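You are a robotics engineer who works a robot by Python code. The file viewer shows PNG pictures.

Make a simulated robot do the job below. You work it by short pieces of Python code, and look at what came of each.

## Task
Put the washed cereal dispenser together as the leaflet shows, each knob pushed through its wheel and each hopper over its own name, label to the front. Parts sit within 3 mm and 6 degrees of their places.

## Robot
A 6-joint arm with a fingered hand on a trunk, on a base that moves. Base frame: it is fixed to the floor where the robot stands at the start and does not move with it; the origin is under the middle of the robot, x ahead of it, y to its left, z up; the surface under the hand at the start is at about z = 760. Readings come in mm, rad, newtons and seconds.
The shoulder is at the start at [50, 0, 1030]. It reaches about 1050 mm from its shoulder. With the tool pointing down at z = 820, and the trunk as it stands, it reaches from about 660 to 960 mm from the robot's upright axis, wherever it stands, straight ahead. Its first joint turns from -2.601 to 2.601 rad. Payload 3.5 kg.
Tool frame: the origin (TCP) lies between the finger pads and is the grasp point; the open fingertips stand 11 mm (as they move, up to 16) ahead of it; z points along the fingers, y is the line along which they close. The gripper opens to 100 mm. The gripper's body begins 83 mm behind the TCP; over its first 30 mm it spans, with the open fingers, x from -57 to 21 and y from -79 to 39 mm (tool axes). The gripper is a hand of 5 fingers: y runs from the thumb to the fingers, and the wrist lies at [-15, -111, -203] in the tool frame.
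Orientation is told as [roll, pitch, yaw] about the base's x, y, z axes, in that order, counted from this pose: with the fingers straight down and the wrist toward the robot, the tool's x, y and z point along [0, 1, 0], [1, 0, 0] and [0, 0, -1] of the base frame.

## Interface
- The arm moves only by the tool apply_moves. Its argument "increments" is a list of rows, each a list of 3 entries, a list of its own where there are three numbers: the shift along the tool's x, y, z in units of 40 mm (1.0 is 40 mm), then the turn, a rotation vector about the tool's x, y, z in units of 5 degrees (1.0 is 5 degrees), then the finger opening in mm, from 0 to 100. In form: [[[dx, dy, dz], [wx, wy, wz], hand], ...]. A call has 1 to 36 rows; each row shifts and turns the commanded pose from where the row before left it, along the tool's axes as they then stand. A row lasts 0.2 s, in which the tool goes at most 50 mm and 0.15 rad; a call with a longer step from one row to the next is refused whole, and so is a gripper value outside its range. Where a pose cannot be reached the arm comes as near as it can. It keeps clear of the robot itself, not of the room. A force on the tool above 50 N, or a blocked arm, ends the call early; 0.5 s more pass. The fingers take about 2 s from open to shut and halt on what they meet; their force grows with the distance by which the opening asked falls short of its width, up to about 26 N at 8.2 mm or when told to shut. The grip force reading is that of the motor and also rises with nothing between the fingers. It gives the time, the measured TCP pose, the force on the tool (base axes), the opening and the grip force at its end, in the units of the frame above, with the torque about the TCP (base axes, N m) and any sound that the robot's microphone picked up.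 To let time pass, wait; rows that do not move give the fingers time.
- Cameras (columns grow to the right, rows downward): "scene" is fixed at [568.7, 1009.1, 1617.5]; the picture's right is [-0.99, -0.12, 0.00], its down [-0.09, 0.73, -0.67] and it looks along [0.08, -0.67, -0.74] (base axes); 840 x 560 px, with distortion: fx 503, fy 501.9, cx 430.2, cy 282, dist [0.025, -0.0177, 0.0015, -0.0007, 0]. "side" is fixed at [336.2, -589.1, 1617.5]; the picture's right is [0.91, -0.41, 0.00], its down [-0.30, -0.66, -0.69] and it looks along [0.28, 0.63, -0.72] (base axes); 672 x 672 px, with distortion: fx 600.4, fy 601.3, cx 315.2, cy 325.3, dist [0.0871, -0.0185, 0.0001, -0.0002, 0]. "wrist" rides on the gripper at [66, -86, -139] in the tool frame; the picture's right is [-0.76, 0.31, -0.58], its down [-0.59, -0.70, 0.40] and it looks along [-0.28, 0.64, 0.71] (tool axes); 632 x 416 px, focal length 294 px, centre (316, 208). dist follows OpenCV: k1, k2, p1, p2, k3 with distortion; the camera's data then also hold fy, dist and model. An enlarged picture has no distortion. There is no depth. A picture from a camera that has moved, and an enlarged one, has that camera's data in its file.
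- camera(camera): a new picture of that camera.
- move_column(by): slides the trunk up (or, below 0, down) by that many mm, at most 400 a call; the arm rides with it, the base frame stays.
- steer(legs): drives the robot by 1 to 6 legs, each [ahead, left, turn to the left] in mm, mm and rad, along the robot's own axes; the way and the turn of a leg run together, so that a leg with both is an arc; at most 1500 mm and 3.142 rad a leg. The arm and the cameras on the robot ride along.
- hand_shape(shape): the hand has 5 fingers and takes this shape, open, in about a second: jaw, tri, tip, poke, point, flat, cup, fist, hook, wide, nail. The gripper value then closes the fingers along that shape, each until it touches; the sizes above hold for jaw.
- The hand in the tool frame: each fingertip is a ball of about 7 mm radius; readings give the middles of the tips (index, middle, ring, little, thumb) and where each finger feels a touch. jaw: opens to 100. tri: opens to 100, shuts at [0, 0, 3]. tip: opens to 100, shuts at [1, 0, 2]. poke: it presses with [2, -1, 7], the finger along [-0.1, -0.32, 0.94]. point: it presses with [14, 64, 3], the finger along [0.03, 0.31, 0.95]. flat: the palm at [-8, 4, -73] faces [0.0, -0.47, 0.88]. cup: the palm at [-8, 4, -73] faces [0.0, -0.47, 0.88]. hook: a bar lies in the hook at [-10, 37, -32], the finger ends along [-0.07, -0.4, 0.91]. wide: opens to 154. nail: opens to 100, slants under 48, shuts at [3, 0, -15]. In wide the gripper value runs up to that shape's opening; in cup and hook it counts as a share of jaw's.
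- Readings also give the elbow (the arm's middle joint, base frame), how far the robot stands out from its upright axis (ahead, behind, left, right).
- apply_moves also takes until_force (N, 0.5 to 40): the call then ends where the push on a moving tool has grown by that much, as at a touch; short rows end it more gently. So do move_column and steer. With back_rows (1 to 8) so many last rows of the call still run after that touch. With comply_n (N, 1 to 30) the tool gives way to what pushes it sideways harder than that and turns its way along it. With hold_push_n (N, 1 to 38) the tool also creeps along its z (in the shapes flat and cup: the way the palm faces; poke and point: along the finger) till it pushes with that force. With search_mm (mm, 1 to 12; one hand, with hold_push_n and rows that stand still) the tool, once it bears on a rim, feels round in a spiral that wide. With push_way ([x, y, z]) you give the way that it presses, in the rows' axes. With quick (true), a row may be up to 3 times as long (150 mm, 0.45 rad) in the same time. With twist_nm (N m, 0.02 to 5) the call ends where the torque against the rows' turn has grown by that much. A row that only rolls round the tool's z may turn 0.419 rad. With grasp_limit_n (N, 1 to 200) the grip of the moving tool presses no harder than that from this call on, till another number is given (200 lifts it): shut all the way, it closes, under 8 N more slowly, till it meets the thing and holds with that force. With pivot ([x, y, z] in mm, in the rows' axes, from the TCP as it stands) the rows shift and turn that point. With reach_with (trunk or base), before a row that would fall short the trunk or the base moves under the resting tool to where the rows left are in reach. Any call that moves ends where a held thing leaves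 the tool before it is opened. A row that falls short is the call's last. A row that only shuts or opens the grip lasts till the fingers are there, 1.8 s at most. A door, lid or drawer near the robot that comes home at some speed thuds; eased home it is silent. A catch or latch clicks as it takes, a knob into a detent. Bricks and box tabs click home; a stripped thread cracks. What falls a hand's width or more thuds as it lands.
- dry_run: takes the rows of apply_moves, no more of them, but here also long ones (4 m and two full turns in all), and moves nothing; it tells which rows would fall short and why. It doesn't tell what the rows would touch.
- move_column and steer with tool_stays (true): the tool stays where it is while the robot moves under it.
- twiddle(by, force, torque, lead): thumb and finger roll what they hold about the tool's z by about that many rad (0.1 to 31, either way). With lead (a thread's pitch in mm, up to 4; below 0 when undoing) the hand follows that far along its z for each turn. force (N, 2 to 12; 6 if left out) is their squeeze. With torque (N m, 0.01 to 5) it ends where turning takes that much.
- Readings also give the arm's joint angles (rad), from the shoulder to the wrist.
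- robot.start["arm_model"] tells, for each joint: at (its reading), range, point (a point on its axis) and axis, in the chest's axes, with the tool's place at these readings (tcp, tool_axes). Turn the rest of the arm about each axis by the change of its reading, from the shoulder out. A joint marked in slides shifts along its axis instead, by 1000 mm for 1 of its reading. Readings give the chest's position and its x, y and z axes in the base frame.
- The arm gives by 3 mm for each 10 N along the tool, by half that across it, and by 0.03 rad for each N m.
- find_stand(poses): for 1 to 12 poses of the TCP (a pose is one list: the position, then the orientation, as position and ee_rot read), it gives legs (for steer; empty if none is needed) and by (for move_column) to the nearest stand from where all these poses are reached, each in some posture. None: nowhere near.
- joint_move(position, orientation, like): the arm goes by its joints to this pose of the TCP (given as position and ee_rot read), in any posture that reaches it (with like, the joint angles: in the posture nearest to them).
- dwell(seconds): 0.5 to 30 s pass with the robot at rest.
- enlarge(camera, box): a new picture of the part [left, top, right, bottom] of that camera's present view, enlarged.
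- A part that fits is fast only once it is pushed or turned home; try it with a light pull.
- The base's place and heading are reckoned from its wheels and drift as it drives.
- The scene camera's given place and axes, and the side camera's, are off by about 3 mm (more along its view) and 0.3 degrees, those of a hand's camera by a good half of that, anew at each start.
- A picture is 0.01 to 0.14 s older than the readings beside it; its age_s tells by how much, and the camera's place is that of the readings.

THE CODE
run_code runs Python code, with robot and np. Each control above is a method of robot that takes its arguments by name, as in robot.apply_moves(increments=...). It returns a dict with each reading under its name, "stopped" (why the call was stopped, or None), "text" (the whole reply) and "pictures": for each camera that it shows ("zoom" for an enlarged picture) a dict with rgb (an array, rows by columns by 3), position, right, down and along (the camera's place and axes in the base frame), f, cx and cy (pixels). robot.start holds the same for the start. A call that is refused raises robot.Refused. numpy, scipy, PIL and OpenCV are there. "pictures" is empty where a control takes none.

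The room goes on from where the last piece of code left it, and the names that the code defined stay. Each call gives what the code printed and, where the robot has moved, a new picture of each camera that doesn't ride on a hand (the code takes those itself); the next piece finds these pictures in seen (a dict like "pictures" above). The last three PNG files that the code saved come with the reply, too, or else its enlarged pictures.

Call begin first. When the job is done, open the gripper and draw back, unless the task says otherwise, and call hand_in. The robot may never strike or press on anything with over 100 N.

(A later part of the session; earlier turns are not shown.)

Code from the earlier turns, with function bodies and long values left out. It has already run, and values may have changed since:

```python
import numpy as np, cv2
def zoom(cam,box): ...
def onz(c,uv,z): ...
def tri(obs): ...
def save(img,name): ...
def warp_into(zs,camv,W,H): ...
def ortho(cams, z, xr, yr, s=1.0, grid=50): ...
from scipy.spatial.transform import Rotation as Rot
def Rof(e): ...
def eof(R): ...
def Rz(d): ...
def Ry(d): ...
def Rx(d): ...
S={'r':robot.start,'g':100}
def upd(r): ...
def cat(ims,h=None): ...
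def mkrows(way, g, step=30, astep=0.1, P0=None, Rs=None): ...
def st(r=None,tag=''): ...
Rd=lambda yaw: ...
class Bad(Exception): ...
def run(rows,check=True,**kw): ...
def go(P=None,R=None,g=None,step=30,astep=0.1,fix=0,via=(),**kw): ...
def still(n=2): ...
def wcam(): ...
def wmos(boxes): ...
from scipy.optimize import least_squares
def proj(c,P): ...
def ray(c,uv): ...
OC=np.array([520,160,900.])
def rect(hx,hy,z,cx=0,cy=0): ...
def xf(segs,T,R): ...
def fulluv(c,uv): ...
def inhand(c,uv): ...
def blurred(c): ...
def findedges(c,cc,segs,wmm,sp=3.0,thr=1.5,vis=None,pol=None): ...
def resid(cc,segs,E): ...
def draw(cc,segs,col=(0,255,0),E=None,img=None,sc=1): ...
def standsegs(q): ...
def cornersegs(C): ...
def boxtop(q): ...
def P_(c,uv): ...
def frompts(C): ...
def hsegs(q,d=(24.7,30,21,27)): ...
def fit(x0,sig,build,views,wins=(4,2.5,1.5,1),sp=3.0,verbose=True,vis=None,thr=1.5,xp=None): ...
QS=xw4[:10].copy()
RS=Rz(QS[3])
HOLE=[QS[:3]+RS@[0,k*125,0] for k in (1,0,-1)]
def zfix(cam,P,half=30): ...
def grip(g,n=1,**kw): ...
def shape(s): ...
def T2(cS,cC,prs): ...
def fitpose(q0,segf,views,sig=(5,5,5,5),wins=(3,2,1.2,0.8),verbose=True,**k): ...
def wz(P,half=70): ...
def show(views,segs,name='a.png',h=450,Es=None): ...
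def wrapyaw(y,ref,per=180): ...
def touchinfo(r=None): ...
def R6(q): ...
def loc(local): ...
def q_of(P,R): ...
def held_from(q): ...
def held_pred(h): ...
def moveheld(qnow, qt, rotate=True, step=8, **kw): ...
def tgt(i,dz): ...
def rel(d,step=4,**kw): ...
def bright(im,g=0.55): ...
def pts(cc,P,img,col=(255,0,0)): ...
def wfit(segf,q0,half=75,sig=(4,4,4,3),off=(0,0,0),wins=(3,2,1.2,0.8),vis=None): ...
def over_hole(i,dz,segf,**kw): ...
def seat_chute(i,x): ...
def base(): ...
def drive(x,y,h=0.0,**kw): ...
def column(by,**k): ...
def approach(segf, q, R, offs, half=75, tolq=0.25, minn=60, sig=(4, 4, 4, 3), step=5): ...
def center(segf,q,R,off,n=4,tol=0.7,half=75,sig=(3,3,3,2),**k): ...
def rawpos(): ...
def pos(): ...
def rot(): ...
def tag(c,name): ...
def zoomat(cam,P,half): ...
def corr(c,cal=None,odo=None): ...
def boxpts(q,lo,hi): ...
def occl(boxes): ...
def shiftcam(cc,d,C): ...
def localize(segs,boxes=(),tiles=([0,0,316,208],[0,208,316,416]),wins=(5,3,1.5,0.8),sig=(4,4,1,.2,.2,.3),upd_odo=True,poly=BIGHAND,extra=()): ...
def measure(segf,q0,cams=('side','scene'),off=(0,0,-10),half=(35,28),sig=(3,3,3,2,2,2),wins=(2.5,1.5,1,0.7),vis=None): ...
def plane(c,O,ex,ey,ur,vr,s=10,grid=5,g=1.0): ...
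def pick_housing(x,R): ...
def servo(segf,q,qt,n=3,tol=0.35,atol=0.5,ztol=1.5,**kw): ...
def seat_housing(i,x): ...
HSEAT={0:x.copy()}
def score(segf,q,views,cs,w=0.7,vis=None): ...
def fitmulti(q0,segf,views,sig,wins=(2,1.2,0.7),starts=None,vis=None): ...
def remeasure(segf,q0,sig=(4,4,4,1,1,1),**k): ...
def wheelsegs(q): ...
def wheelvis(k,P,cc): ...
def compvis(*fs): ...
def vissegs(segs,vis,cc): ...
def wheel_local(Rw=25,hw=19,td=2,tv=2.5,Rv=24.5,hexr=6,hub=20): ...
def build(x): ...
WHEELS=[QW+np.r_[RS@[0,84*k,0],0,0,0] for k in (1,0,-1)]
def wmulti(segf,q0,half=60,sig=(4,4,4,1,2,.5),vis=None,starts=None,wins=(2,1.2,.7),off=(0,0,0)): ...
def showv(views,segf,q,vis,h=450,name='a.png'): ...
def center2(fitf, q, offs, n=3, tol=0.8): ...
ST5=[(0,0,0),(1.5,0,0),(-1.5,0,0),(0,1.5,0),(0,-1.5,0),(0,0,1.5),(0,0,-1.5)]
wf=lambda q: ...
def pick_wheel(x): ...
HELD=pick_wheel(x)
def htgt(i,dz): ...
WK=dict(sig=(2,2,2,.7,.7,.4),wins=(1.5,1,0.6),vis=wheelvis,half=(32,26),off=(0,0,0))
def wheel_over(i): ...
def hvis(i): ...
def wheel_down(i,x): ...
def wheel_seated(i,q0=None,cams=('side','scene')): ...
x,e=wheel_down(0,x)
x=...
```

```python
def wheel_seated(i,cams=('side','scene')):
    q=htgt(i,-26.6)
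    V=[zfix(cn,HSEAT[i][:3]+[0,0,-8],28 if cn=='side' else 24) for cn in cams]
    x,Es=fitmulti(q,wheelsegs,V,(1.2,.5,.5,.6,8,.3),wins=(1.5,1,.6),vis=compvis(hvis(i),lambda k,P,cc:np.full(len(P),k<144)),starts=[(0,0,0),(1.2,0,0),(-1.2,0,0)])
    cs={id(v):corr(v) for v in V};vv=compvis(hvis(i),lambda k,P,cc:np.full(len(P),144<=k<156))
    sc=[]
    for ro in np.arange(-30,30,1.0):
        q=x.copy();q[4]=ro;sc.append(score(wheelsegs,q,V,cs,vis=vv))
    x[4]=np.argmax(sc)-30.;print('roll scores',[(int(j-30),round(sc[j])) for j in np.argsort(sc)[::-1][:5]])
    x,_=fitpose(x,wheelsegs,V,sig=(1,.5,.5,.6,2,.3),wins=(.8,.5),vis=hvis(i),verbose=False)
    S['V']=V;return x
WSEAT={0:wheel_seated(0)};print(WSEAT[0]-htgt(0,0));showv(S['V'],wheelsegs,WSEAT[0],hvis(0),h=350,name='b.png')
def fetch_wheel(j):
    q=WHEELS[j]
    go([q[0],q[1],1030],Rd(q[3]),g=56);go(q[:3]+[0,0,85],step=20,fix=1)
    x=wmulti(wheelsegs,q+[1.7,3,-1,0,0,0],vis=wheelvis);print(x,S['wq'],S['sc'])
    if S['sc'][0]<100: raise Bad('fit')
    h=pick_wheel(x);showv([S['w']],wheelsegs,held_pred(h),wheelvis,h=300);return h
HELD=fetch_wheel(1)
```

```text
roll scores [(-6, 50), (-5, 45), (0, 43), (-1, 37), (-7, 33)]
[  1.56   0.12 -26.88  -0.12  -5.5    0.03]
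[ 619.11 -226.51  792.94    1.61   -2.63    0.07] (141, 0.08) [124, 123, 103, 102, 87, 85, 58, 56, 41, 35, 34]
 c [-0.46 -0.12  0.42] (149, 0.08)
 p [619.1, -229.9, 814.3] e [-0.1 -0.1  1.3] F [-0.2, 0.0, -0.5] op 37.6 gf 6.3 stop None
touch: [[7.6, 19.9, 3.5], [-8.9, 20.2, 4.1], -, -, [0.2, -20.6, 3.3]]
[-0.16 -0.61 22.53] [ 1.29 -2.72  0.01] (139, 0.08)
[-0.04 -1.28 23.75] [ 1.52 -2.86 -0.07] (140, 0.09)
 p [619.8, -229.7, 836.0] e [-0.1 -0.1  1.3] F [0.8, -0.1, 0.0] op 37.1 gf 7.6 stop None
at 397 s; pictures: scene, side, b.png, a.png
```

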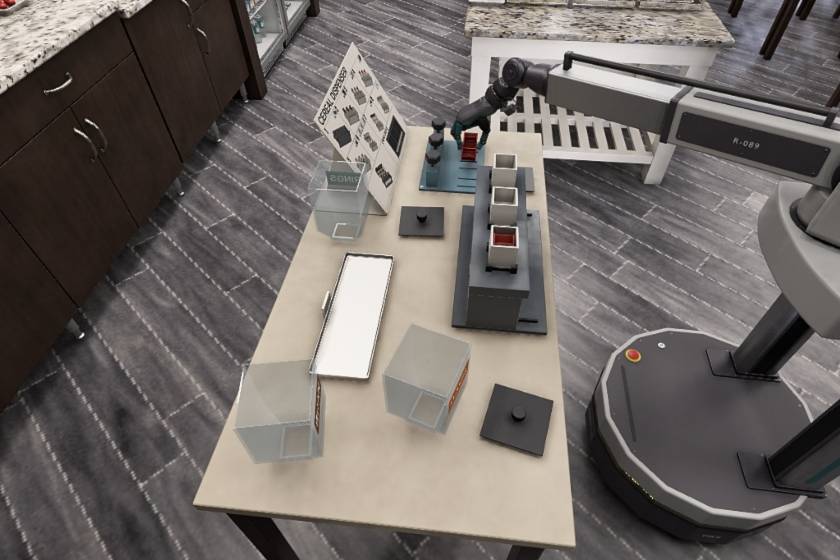

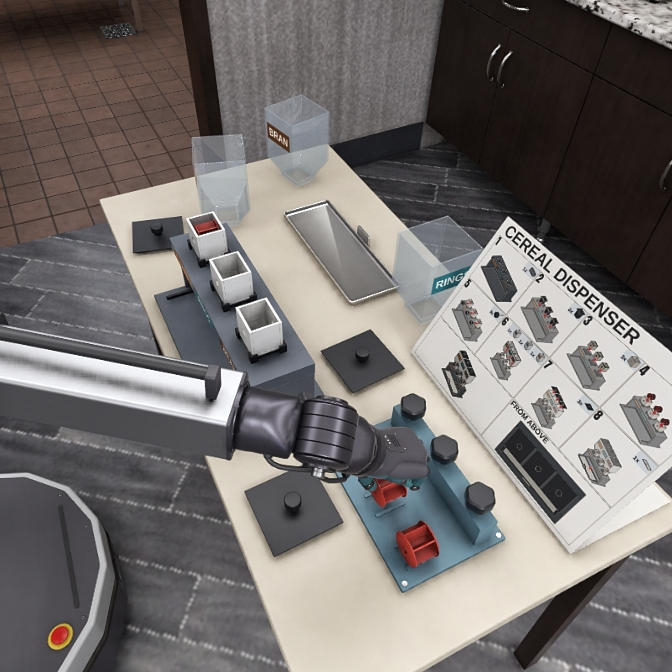

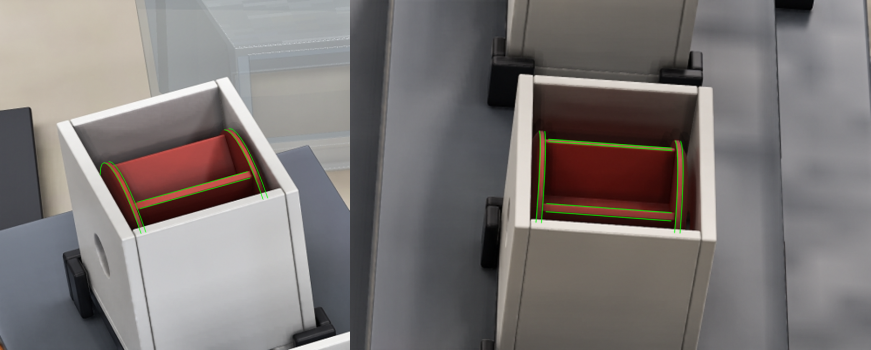

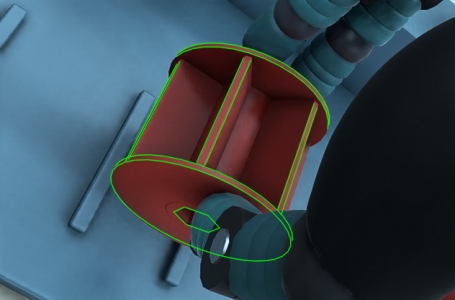

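```python
def place_wheel(i):
    x=wheel_over(i)
    if S['sc'][0]<140: showv(S['V'],wheelsegs,x,wheelvis);raise Bad('fit')
    x=servo(wheelsegs,x,htgt(i,30),n=3,tol=0.5,atol=0.8,**WK)
    x2=remeasure(wheelsegs,x,sig=(2,2,2,.7,.7,.4),vis=wheelvis,starts=ST5);print('check',x2-x,S['sc'])
    if np.abs(x2-x)[:2].max()>0.6: x2=servo(wheelsegs,x2,htgt(i,30),n=2,tol=0.5,atol=0.8,**WK)
    x,e=wheel_down(i,x2)
    if e[2]<-7:
        for g in (35,37,39,41,44): grip(g,1)
        grip(50,2);rel([0,0,20],step=5);rel([0,0,50],step=20)
        x=wheel_seated(i);print('final',x-htgt(i,0));WSEAT[i]=x
    showv(S['V'],wheelsegs,x,hvis(i),h=350,name='b.png')
place_wheel(1)
```

```text
over [-0.93 -0.79 61.56 -0.55  0.22 -0.32] [(113, 0.12), (102, 0.18)] [171, 171, 169, 150, 125, 120, 119, 99, 96, 86, 69]
 err [ 0.07 -0.3  -1.05 -0.6   0.47 -0.24] [(124, 0.09), (115, 0.1)] F [0.4, 0.6, 0.3]
check [ 0.    0.06 -0.01 -0.01  0.14  0.03] [211, 211, 211, 211, 211, 181, 171]
 p [525.0, 157.0, 990.7] e [ 2.7 -0.3  1.5] F [-0.3, -0.5, 0.1] op 36.0 gf 6.6 stop None
 p [524.7, 153.9, 976.4] e [ 2.7 -0.3  1.5] F [-0.2, -0.1, -0.4] op 35.9 gf 7.0 stop stopped in row 9: the force on the tool changed by as much as was asked; the commanded pose now lies on the row's line, as far along as the tool got
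[  0.44  -1.19 -10.83  -0.69   0.86  -0.3 ] [(80, 0.11), (70, 0.09)] [127, 127, 127, 127, 107, 106, 95]
roll scores [(-7, 57), (-2, 48), (-6, 45), (-1, 42), (-4, 42)]
final [ -0.09  -0.   -27.04  -0.12  -6.91   0.01]
at 416 s; pictures: scene, side, b.png
```

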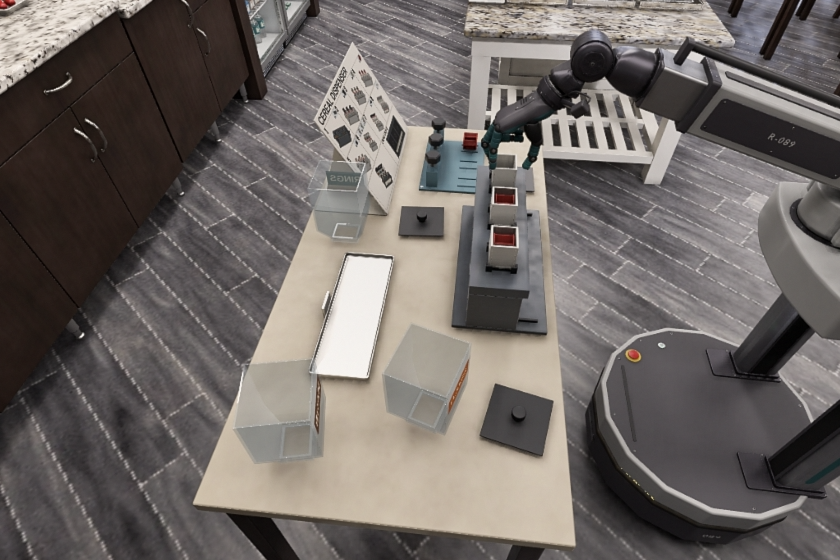

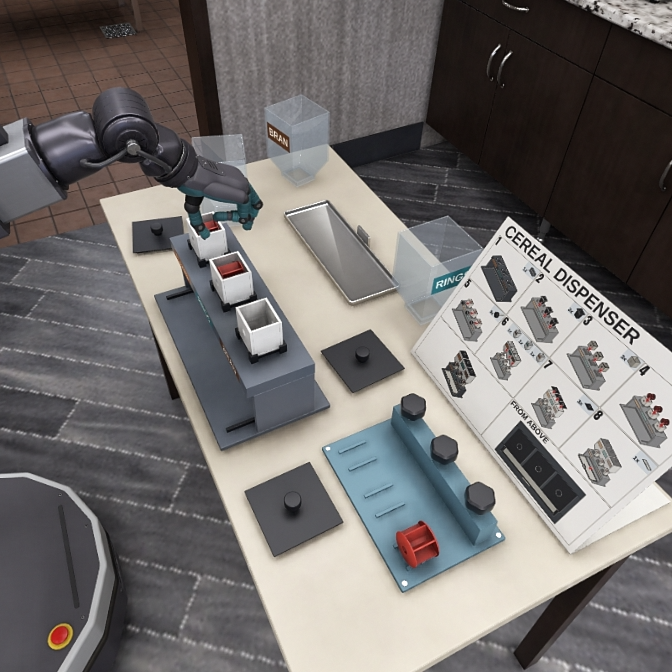

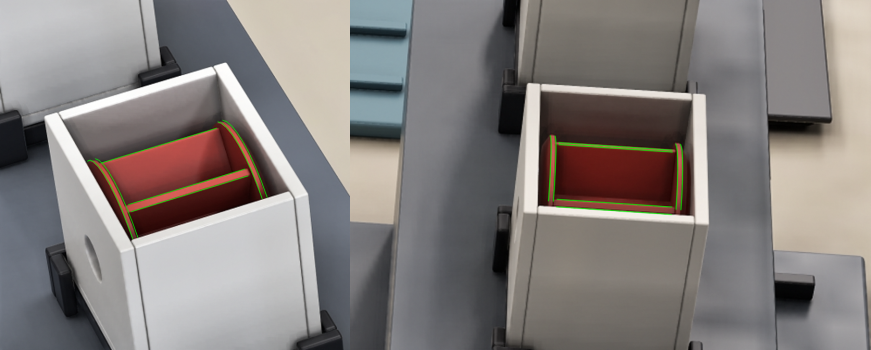

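```python
HELD=fetch_wheel(2)
place_wheel(2)
```

```text
[ 620.85 -314.33  792.51    1.21    0.18    0.02] (146, 0.14) [115, 108, 108, 107, 83, 80, 79, 66, 41, 25, 19]
 c [ 1.23 -0.29 -0.99] (146, 0.09)
 c [-0.45  0.03 -1.32] (146, 0.1)
 c [ 0.13 -0.61  1.04] (145, 0.08)
 p [620.6, -317.1, 814.1] e [0.2 0.2 1.6] F [0.6, -0.1, 0.0] op 37.5 gf 6.7 stop None
touch: [[8.1, 19.2, 3.6], [-8.3, 19.7, 4.3], -, -, [-0.1, -20.9, 3.3]]
[-0.44 -0.23 21.94] [1.33 2.7  0.21] (137, 0.08)
[ 0.58  1.01 22.7 ] [1.15 2.71 0.39] (137, 0.08)
 p [619.3, -317.4, 834.1] e [0.2 0.2 1.6] F [-0.4, -0.1, 0.2] op 37.5 gf 7.2 stop None
over [-2.76 -5.7  58.95 -0.89 -0.21 -0.03] [(131, 0.11), (103, 0.15)] [191, 178, 155, 151, 139, 131, 119, 113, 107, 65, 63]
 err [ 0.76  0.2   1.02  0.02 -0.14  0.12] [(144, 0.12), (107, 0.13)] F [0.3, -0.3, -0.1]
 err [ 0.1   0.46 -0.87 -0.05 -0.24  0.19] [(146, 0.13), (107, 0.12)] F [-0.6, -0.5, -0.4]
check [-0.01 -0.03 -0.01 -0.02 -0.09  0.05] [212, 212, 212, 212, 198, 169, 168]
 p [527.7, 31.9, 990.8] e [-2.3 -0.3  2.8] F [0.3, -0.1, -0.4] op 34.2 gf 6.8 stop None
 p [526.0, 31.1, 976.7] e [-2.2 -0.4  2.8] F [-0.4, 0.1, 0.5] op 34.1 gf 6.9 stop stopped in row 9: the force on the tool changed by as much as was asked; the commanded pose now lies on the row's line, as far along as the tool got
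[-1.21 -1.05 -9.27 -0.23 -0.36  0.2 ] [(82, 0.12), (70, 0.09)] [127, 126, 126, 116, 107, 103, 103]
roll scores [(6, 48), (-5, 36), (5, 35), (0, 35), (1, 34)]
final [ -1.34  -0.06 -26.94  -0.08   5.7   -0.02]
at 455 s; pictures: scene, side, a.png, b.png
```

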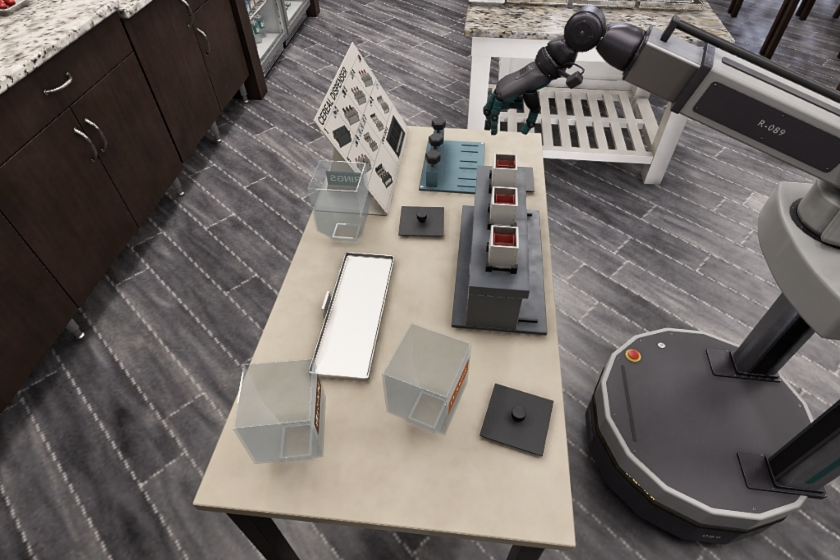

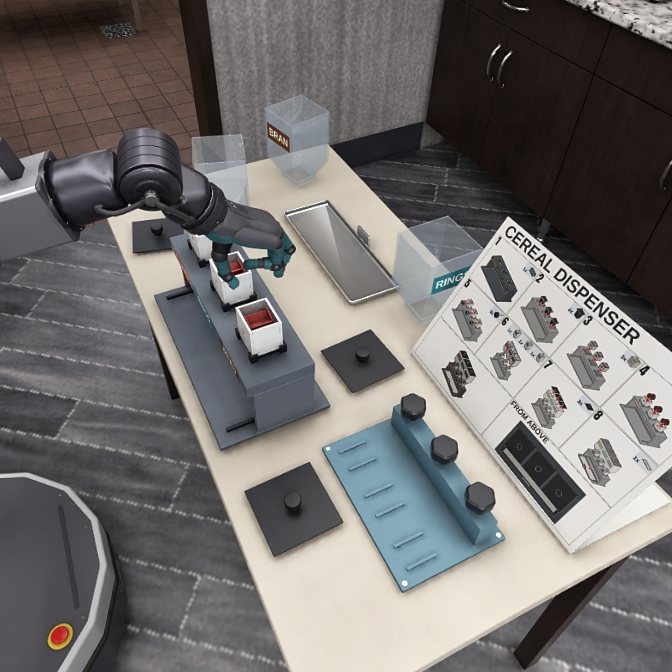

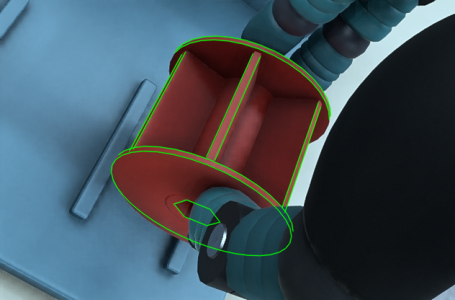

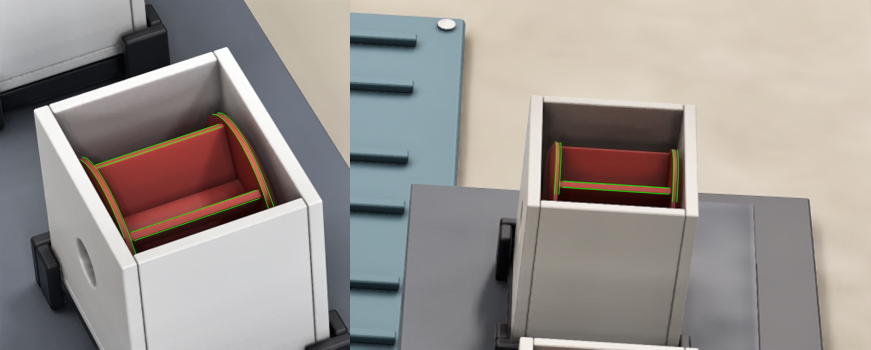

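```python
go([600,-170,1030],Rd(0));go([640,-190,930],Rd(0));still()
kw1=wz([722,-145,840],45);kw1['poly']=None
go([480,100,1060],Rd(0),via=[([600,-150,1060],None)])
s=zfix('side',[722,-228,840],28);c=zfix('scene',[720,-145,830],22)
save(cat([s['rgb'],bright(c['rgb'],.7)],600),'a.png');save(bright(kw1['rgb'],.7),'b.png')
```

```text
at 463 s; pictures: scene, side, a.png, b.png
```

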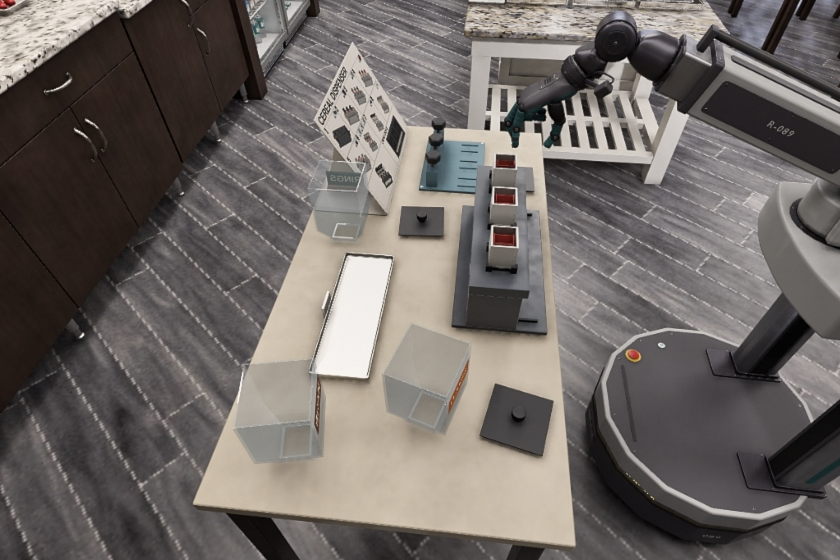

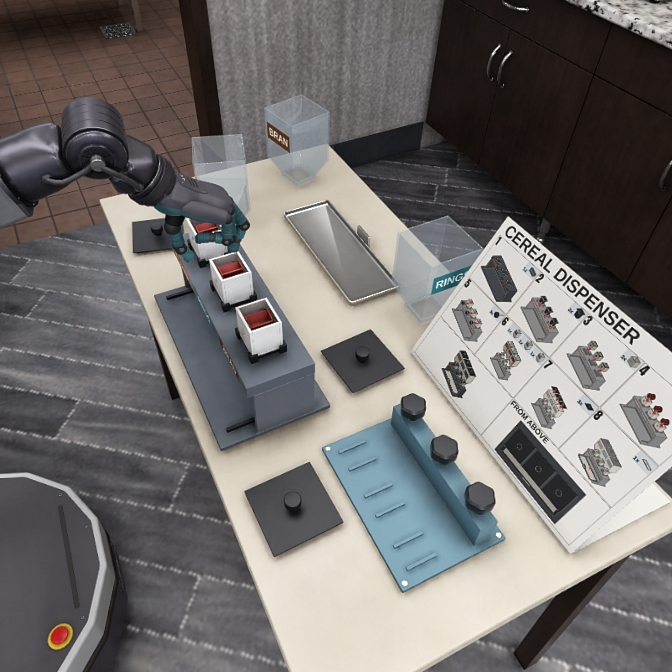

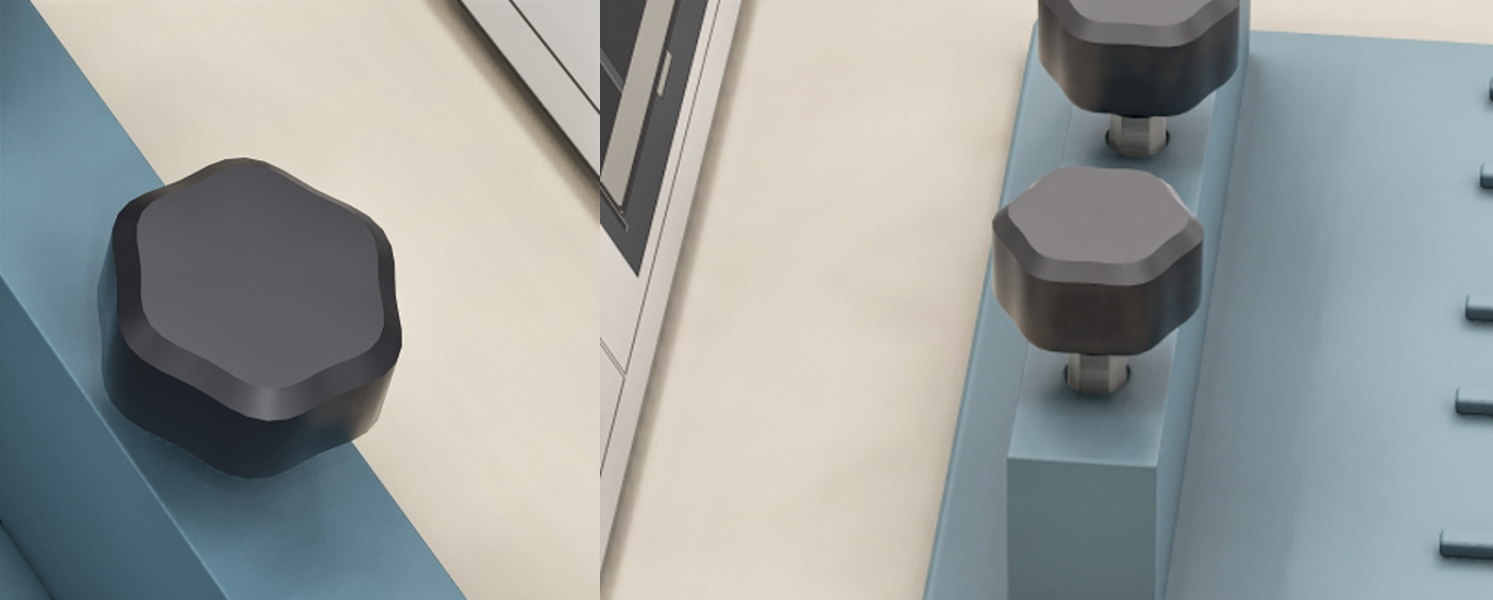

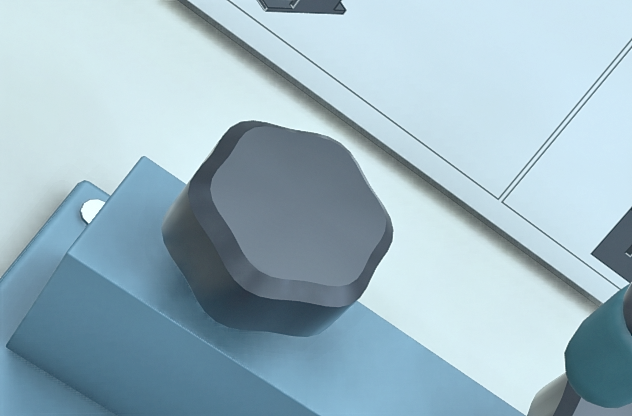

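```python
NK=36
def knob_local(R1=18,R2=21,a=0.05,c2=3,H=20,sr=5.77,L=75):
    s=[];th=np.radians(np.arange(0,361,10))
    for R_,z in ((R1,0),(R2,-c2),(R2,-H)):
        r=R_*(1+a*np.cos(6*th));p=np.stack([r*np.cos(th),r*np.sin(th),np.full_like(th,z)],1);s+=[(p[i],p[i+1]) for i in range(NK)]
    for k in range(6):
        M=Rz(60*k);s.append((M@[sr,0,-H-1],M@[sr,0,-L]))
    return np.array(s,float)
KD=[18,21,0.05,3,20,5.77,33];KQ={}
def knobsegs(q):
    KQ['q']=np.array(q[:6]);return xf(knob_local(*q[6:]) if len(q)>6 else KL,q[:3],R6(q))
def knobvis(k,P,cc):
    q=KQ['q'];R=KQ.get('R') if KQ.get('useR') else R6(q)
    a=(P-q[:3])@R;c=(cc['position']-q[:3])@R;d=c-a;dn=d/np.linalg.norm(d,axis=1)[:,None]
    n=a[:,:2]/np.linalg.norm(a[:,:2],axis=1)[:,None];fac=(n*dn[:,:2]).sum(1)
    if k<36: return (dn[:,2]>0.1)|(0.7*fac+0.7*dn[:,2]>0.1)
    if k<72: return (fac>0.1)|(0.7*fac+0.7*dn[:,2]>0.05)
    if k<108: return (fac>0.1)|(dn[:,2]<-0.1)
    h=np.linalg.norm(dn[:,:2],axis=1)
    ok=fac/h>-0.48
    # hidden by the head?
    t=(-KD[4]-a[:,2])/np.where(abs(dn[:,2])<1e-6,1e-6,dn[:,2])
    hid=(t>0)&(np.linalg.norm(a[:,:2]+t[:,None]*dn[:,:2],axis=1)<KD[1]+1.5)
    return ok&~hid
k=672/600;kc=564/600
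s1=zfix('side',[720,-145,845],28);c2_=zfix('scene',[722,-228,835],22)
print(tri([(corr(s),(259*k,274*k)),(corr(c),((1143-600)*kc,-20*kc))]),onz(corr(c),((1097-600)*kc,214*kc),850))
o=onz(corr(s),(259*k,274*k),850);print(o)
q=np.r_[tri([(corr(s),(259*k,274*k)),(corr(c),((1143-600)*kc,-20*kc))])[0],1.5,0,0]
x,Es=fitpose(np.r_[q,KD],knobsegs,[s,c2_],sig=[3,3,3,3,.5,.5,1,1,.02,1,3,.5,.01],wins=(3,2,1.2,.7,.5),vis=knobvis,sp=2);print(x)
save(cat([draw(corr(v),vissegs(knobsegs(x),knobvis,corr(v))) for v in (s,c2_)],500),'a.png')
```

```text
(array([ 712.02, -227.48,  853.85]), [0.4, 0.4]) [ 711.01 -147.83  850.  ]
[ 714.32 -225.64  850.  ]
n,med [(86, 0.03), (79, 0.05)]
[ 712.52 -227.42  853.61    1.66   -0.01   -0.01   17.08   20.04    0.05    3.06   18.39    5.78   33.  ]
at 463 s; pictures: a.png
```

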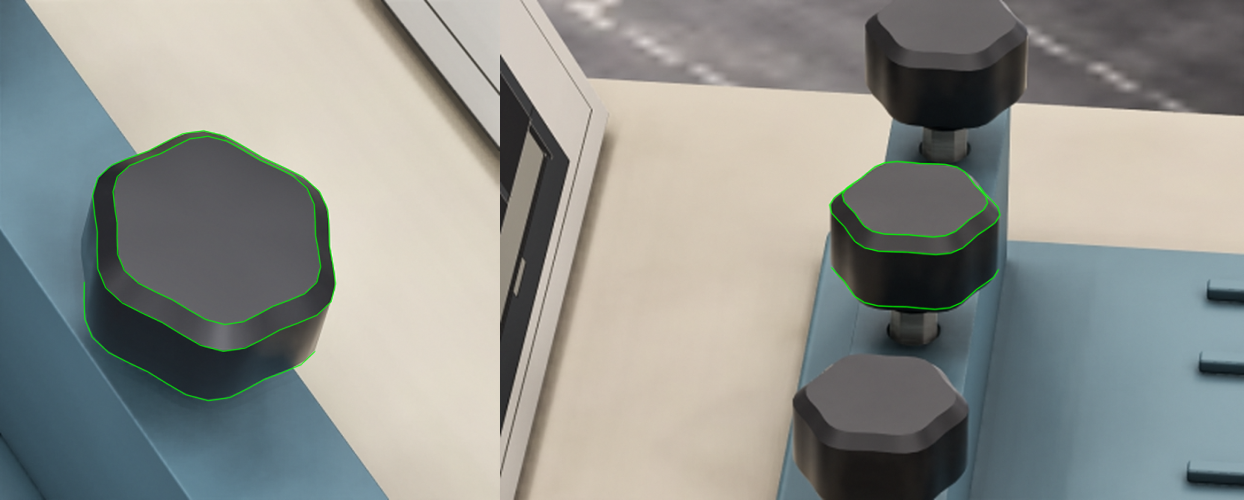

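```python
KD=[17.08,20.04,0.05,3.06,18.4,5.77,33];KL=knob_local(*KD)
QK=x[:6].copy();KNOBS=[QK+np.r_[RS@[0,85*k,0],0,0,0] for k in (1,0,-1)]
for i in range(3):
    V=[zfix('side',KNOBS[i][:3],28),zfix('scene',KNOBS[i][:3],22)]
    KNOBS[i],_=fitmulti(KNOBS[i],knobsegs,V,[3,3,1,5,.5,.5],vis=knobvis,starts=ST5[:5]);print(KNOBS[i],S['sc'])
drive(-150,-150)
q=KNOBS[0]
go([q[0]-40,q[1],1030],Rd(q[3]-30),g=58);go(q[:3]+[0,0,60],step=20,fix=1)
x=wmulti(knobsegs,q,half=50,vis=knobvis,sig=(6,6,3,2,.5,.5),wins=(4,2,1.2,.7));print(x,S['wq'],S['sc'])
showv([S['w']],knobsegs,x,knobvis,h=400)
```

```text
[ 710.2  -142.42  853.66    1.65    0.04    0.02] [151, 151, 151, 151, 151]
[ 712.52 -227.45  853.7     1.66    0.02   -0.01] [151, 151, 150, 150, 150]
[ 714.92 -312.48  853.53    1.65    0.03   -0.06] [141, 141, 141, 141, 141]
base [-148.8  -152.      0.01] None
[ 712.16 -137.89  853.35    1.63   -0.01   -0.02] (82, 0.05) [79, 79, 79, 79, 29, 29, 28, 23, 23, 20, 15]
at 471 s; pictures: scene, side, a.png
```

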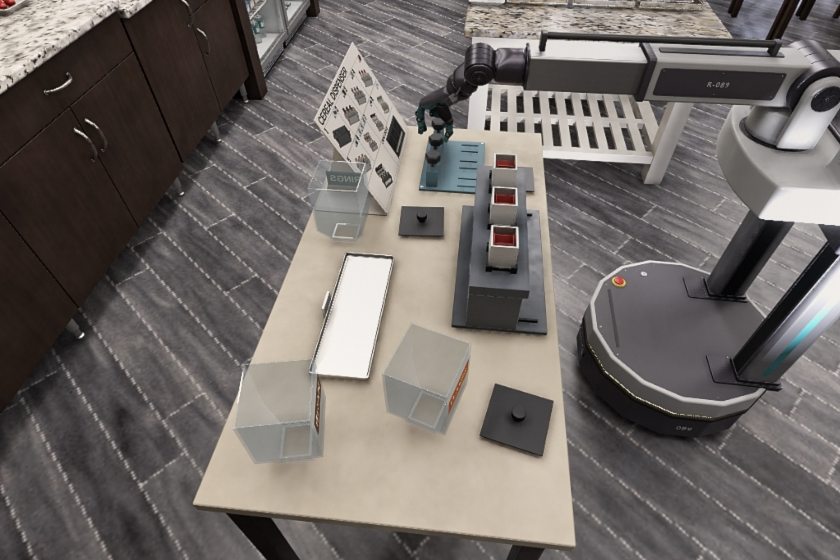

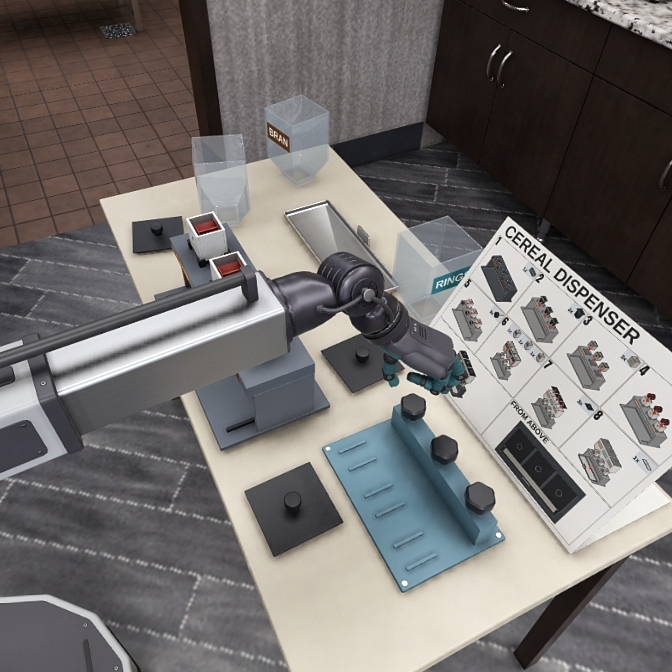

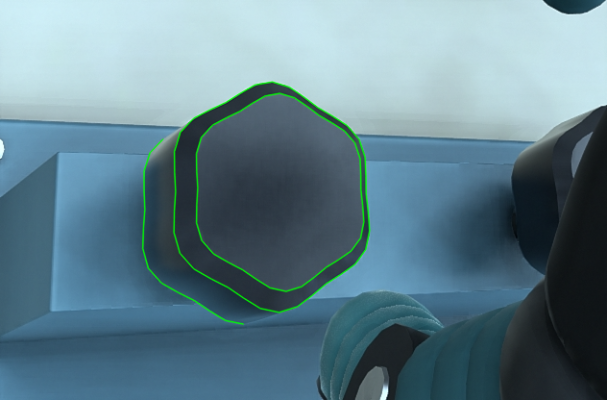

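```python
def fixodo(world,seen):
    S['odo']=S['odo']+np.r_[np.array(world[:3])-np.array(seen[:3]),0]
fixodo(KNOBS[0],x);x[:3]=KNOBS[0][:3]
kf=lambda q:wmulti(knobsegs,q,half=60,sig=(3,3,3,1,.5,.5),vis=knobvis,starts=ST5)
def pick_knob(x):
    x=center2(kf,x,[(0,0,22),(0,0,-7.3)],tol=0.7,n=4)
    grip(45,2);r=grip(20,1,grasp_limit_n=14);still(4);st();print(touchinfo()[-1])
    x=kf(x);h=held_from(x);print(h[0],x[3:],S['wq'])
    r=rel([0,0,70],step=4,until_force=6);st()
    if r['stopped']: raise Bad('stuck')
    rel([0,0,30],step=10);still(1)
    x=wmulti(knobsegs,held_pred(h),half=60,sig=(3,3,3,2,2,2),vis=knobvis,starts=ST5);h=held_from(x);print(h[0],x[3:],S['wq'])
    return h
HELD=pick_knob(x);x=held_pred(HELD)
s=zfix('side',x[:3]-[0,0,45],40);c=zfix('scene',x[:3]-[0,0,45],26)
showv([S['w'],s,c],knobsegs,x,knobvis)
```

```text
c [-2.66 -0.15  0.37] (66, 0.06)
 c [-0.25  0.08  0.87] (68, 0.06)
 c [0.58 0.33 0.19] (67, 0.06)
 p [712.8, -142.2, 845.8] e [  0.1   0.  -28.4] F [0.8, -0.3, 0.2] op 31.8 gf 13.9 stop None
touch: [[7.4, 19.5, 3.8], [-7.4, 19.0, 4.3], -, -, [0.4, -20.1, 3.0]]
[ 0.39  1.65 -7.13] [ 1.54 -0.07 -0.09] (64, 0.08)
 p [711.7, -140.4, 914.0] e [  0.1   0.  -28.4] F [0.2, 0.0, -0.7] op 31.5 gf 13.9 stop None
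[-0.53  0.43 -8.37] [1.77 0.01 0.16] (66, 0.07)
at 487 s; pictures: scene, side, a.png
```

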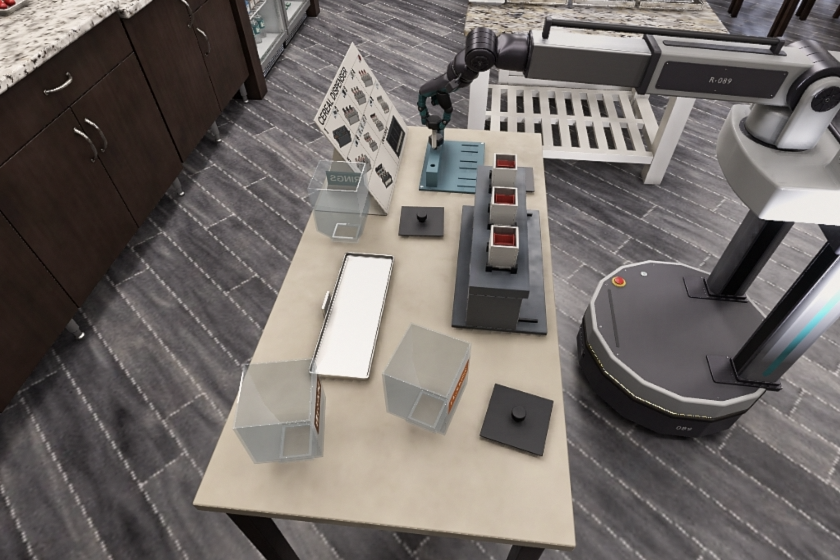

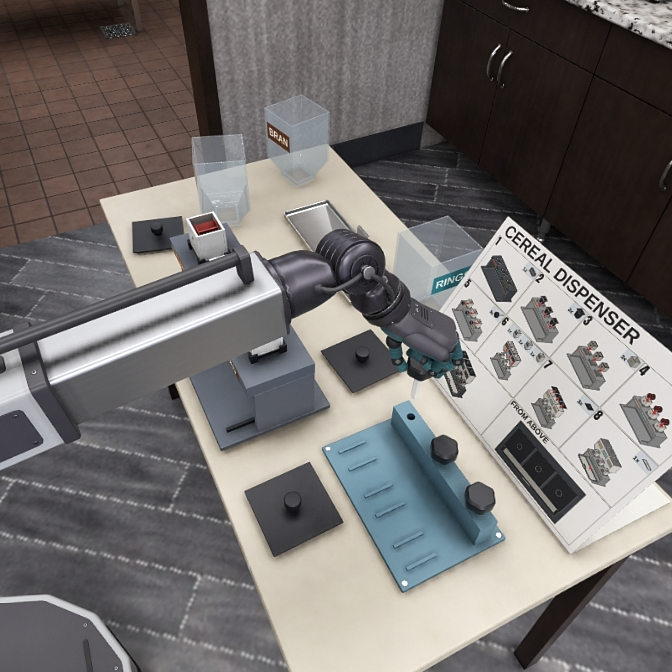

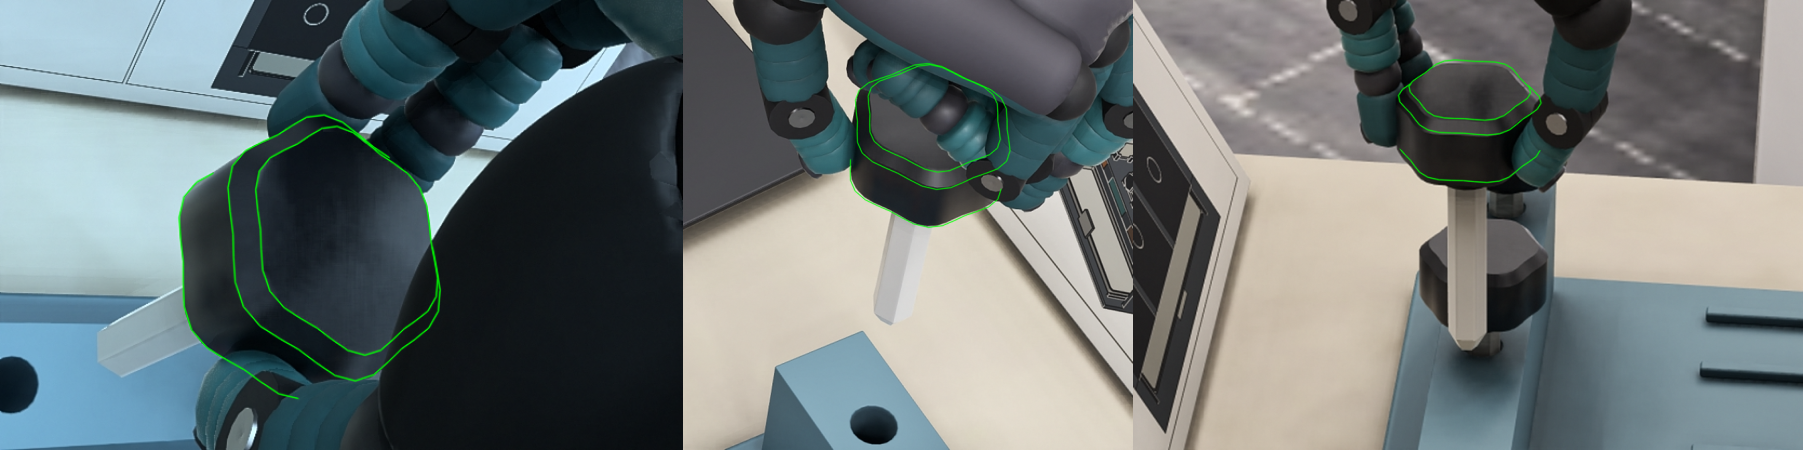

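```python
KD[6]=80;KL=knob_local(*KD)
xx,Es=fitpose(np.r_[x,KD],knobsegs,[s,c],sig=[2,2,2,1,1,1,.01,.01,.001,.01,.01,.5,.01],wins=(2,1.2,.7,.5),vis=knobvis,sp=2);print(xx)
R=R6(xx)
def side_on(v,q,Rk,ur,vr,s=8):
    ax=Rk[:,2];d=corr(v)['position']-q[:3];ex=np.cross(ax,d);ex/=np.linalg.norm(ex)
    return plane(v,q[:3],ex,ax,ur,vr,s,5,0.8)
im=cat([side_on(v,xx,R,(-25,25),(-95,0),6) for v in (c,s,S['w'])]);save(im,'a.png')
MK=np.array([[0,0,1],[0,1,0],[-1,0,0.]])
RH=RS@np.array([[0,0,1],[0,-1,0],[1,0,0.]])
print(np.linalg.det(RH),np.linalg.det(MK))
for i in range(3):
    P=HSEAT[i][:3]+RS@[-26-95,0,-26.5]
    d=robot.dry_run(increments=mkrows([([600,-100,1080],None),([450,50,1080],Rd(-60)),([380,P[1],1040],RH),(P,RH)],20,step=60,astep=.15));print(i,d['text'][:300])
```

```text
n,med [(137, 0.08), (158, 0.06)]
[ 708.44 -143.98  955.61    1.46    0.43    0.68   17.08   20.04    0.05    3.06   18.4     5.94   80.  ]
0.9999999999999998 1.0
0 would fall short: row 17, 18, 19, 20 (row 17: joint 6 at its end (1 is at the shoulder); short by 16.0 mm and 0.105 rad; another posture of the arm reaches the last pose; with reach_with the robot looks for a place from which the rows are in reach)
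fingertips at the last pose, as now bent (base fram
1 would fall short: row 13, 14, 15, 16, 17, 18, 19, 20 (row 13: joint 3 at its end (1 is at the shoulder); short by 7.0 mm and 0.087 rad; another posture of the arm reaches the last pose; with reach_with the robot looks for a place from which the rows are in reach)
fingertips at the last pose, as now 
2 would fall short: row 11, 12, 13, 14, 15, 16, 17, 18, 19, 20 (row 11: joint 3 at its end (1 is at the shoulder); short by 3.0 mm and 0.052 rad; the last pose is in reach with the trunk moved by 100.0 mm; with reach_with the robot looks for a place from which the rows are in reach)
fingertips at the
at 487 s; pictures: scene, side, a.png
```

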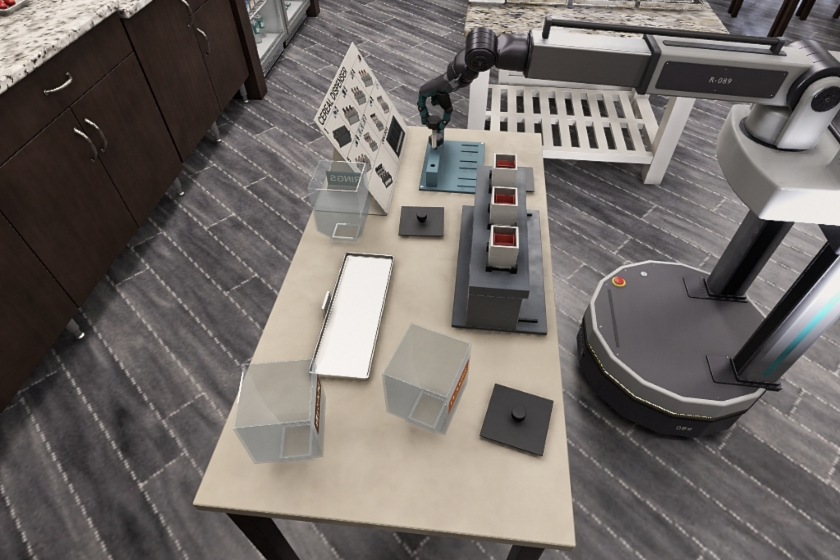

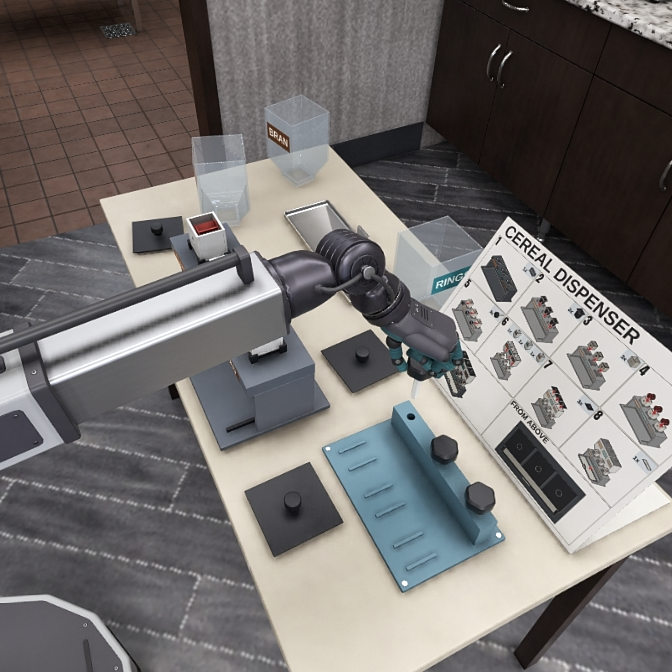

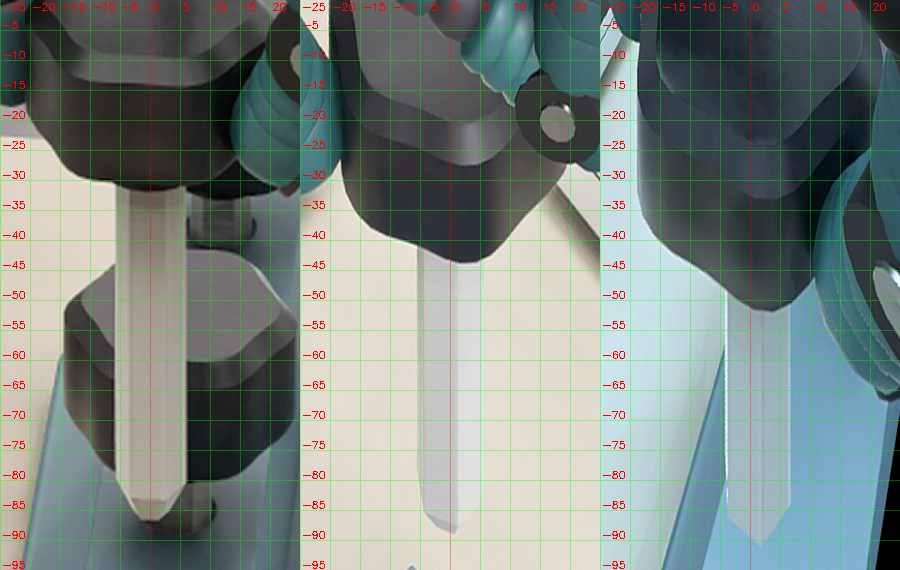

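```python
AM=robot.start['arm_model']
def fk(j,links=False):
    R=np.eye(3);t=np.zeros(3);pts=[]
    for i in range(7):
        ax=np.array(AM['axis'][i]);p=np.array(AM['point'][i]);d=j[i]-AM['at'][i]
        pts.append(R@p+t)
        if np.linalg.norm(ax)<0.5: continue
        ax=ax/np.linalg.norm(ax)
        if AM['slides'][i]: t=t+R@ax*d*1000
        else:
            Q=Rot.from_rotvec(ax*d).as_matrix();t=t+R@(p-Q@p);R=R@Q
    o=R@np.array(AM['tcp'])+t,R@np.array(AM['tool_axes']).T
    return o+(pts,) if links else o
def ik(P,R,chest,j0):
    idx=[0,1,3,4,5,6]
    def f(v):
        j=np.zeros(7);j[idx]=v;p,Rr=fk(j)
        return np.r_[(p+chest-P)/200,Rot.from_matrix(Rr.T@R).as_rotvec()]
    s=least_squares(f,np.array(j0)[idx]);j=np.zeros(7);j[idx]=s.x
    j[[4,6]]=(j[[4,6]]+np.pi)%(2*np.pi)-np.pi
    return j
def flip(j):
    k=np.array(j);k[4]=(k[4]+2*np.pi)%(2*np.pi)-np.pi;k[5]=-k[5];k[6]=(k[6]+2*np.pi)%(2*np.pi)-np.pi;return k
def okj(j): return all(AM['range'][i][0]-1e-6<=j[i]<=AM['range'][i][1]+1e-6 for i in range(7))
print(S['r']['joint angles'],S['r']['chest position'],fk(S['r']['joint angles'])[0]+S['r']['chest position'],rawpos())
RH2=RS@np.array([[0,0,1],[0,1,0],[-1,0,0.]])
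for nm,RR,ch in (('RH',RH,[-150,-150,1190]),('RH',RH,[-330,170,1130]),('RH2',RH2,[-330,170,1130]),('RH2',RH2,[-330,-150,1130])):
    for i in (0,2):
        for dx in (-110,-40):
            j=ik(HSEAT[i][:3]+RS@[dx,0,-26.5],RR,np.array(ch,float),[0,1.3,0,.1,1,-1,0]);print(nm,ch,i,dx,j,okj(j),okj(flip(j)))
```

```text
[-0.059, 1.628, 0.0, 0.227, -0.368, -1.089, 0.644] [-148.0, -151.9, 1108.6] [ 712.16 -151.67  945.61] [ 709.7 -142.8  947.1]
RH [-150, -150, 1190] 0 -110 [-1.06  1.16  0.    0.19  1.61  1.67  0.41] True True
RH [-150, -150, 1190] 0 -40 [-0.97  1.18  0.    0.23  1.57  1.58  0.39] True True
RH [-150, -150, 1190] 2 -110 [-0.75  1.    0.    0.02  1.46  1.4   0.58] True True
RH [-150, -150, 1190] 2 -40 [-0.65  1.06  0.    0.07  1.42  1.31  0.53] True True
RH [-330, 170, 1130] 0 -110 [-0.42  1.2   0.    0.09  1.36  1.08  0.43] True True
RH [-330, 170, 1130] 0 -40 [-0.38  1.23  0.    0.15  1.36  1.03  0.4 ] True True
RH [-330, 170, 1130] 2 -110 [0.07 1.17 0.   0.05 1.   0.67 0.68] True True
RH [-330, 170, 1130] 2 -40 [0.06 1.22 0.   0.12 1.06 0.65 0.61] True True
RH2 [-330, 170, 1130] 0 -110 [ 0.01  1.22  0.    0.04 -1.18  0.76 -0.52] True True
RH2 [-330, 170, 1130] 0 -40 [ 0.01  1.26  0.    0.1  -1.21  0.74 -0.47] True True
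RH2 [-330, 170, 1130] 2 -110 [ 0.48  1.26  0.    0.1   1.7  -1.17  2.81] True True
RH2 [-330, 170, 1130] 2 -40 [ 0.42  1.29  0.    0.16  1.71 -1.12  2.83] True True
RH2 [-330, -150, 1130] 0 -110 [-0.57  1.27  0.    0.13  2.81 -0.31  1.89] True True
RH2 [-330, -150, 1130] 0 -40 [-0.52  1.3   0.    0.18 -0.54  0.31 -1.06] True True
RH2 [-330, -150, 1130] 2 -110 [-0.13  1.23  0.    0.05 -1.07  0.63 -0.6 ] True True
RH2 [-330, -150, 1130] 2 -40 [-0.12  1.27  0.    0.11 -1.13  0.63 -0.53] True True
at 487 s; pictures: none, as the robot has not moved
```

```python
def toraw(P,R):
    od=S['odo'];Q=Rz(od[3]).T
    return Q@(np.array(P,float)-od[:3]-OC)+OC,Q@R
def chest(): return np.array(S['r']['chest position'],float)
def jplan(P,R,j0):
    Pr,Rr=toraw(P,R);A=np.array(S['r']['chest axes']).T
    j=ik(A.T@(Pr-chest()),A.T@Rr,np.zeros(3),j0);ja=np.array(S['r']['joint angles'])
    path=[]
    for t in np.linspace(0,1,9):
        p,Rt=fk(ja+(j-ja)*t);path.append(np.r_[A@p+chest(),A@(p+Rt@[0,0,80])+chest()])
    return j,np.array(path)
def jmove(P,R,j):
    Pr,Rr=toraw(P,R)
    r=upd(robot.joint_move(position=list(map(float,Pr)),orientation=list(map(float,eof(Rr))),like=list(map(float,j))));st();print(r['joint angles']);return r
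rel([-40,0,130],step=25);go([560,-120,1120])
column(90,tool_stays=True)
Pk=HSEAT[0][:3]+RS@[-26-110,0,90]
j,path=jplan(Pk,RH,[-1,1.3,0,.19,1.6,1.6,.4]);print(j,okj(j));print(path.round())
```

```text
trunk [-694.0, 16.0] None
[-1.09  1.32  0.    0.14  1.61  1.71  0.26] True
[[ 563. -120. 1120.  563. -120. 1040.]
 [ 610.   34. 1121.  626.   56. 1046.]
 [ 617.  174. 1150.  644.  219. 1090.]
 [ 601.  274. 1190.  634.  337. 1153.]
 [ 577.  329. 1222.  616.  398. 1210.]
 [ 550.  344. 1225.  600.  406. 1233.]
 [ 517.  333. 1192.  580.  380. 1209.]
 [ 465.  309. 1129.  540.  335. 1142.]
 [ 384.  280. 1054.  464.  282. 1054.]]
at 492 s; pictures: scene, side
```

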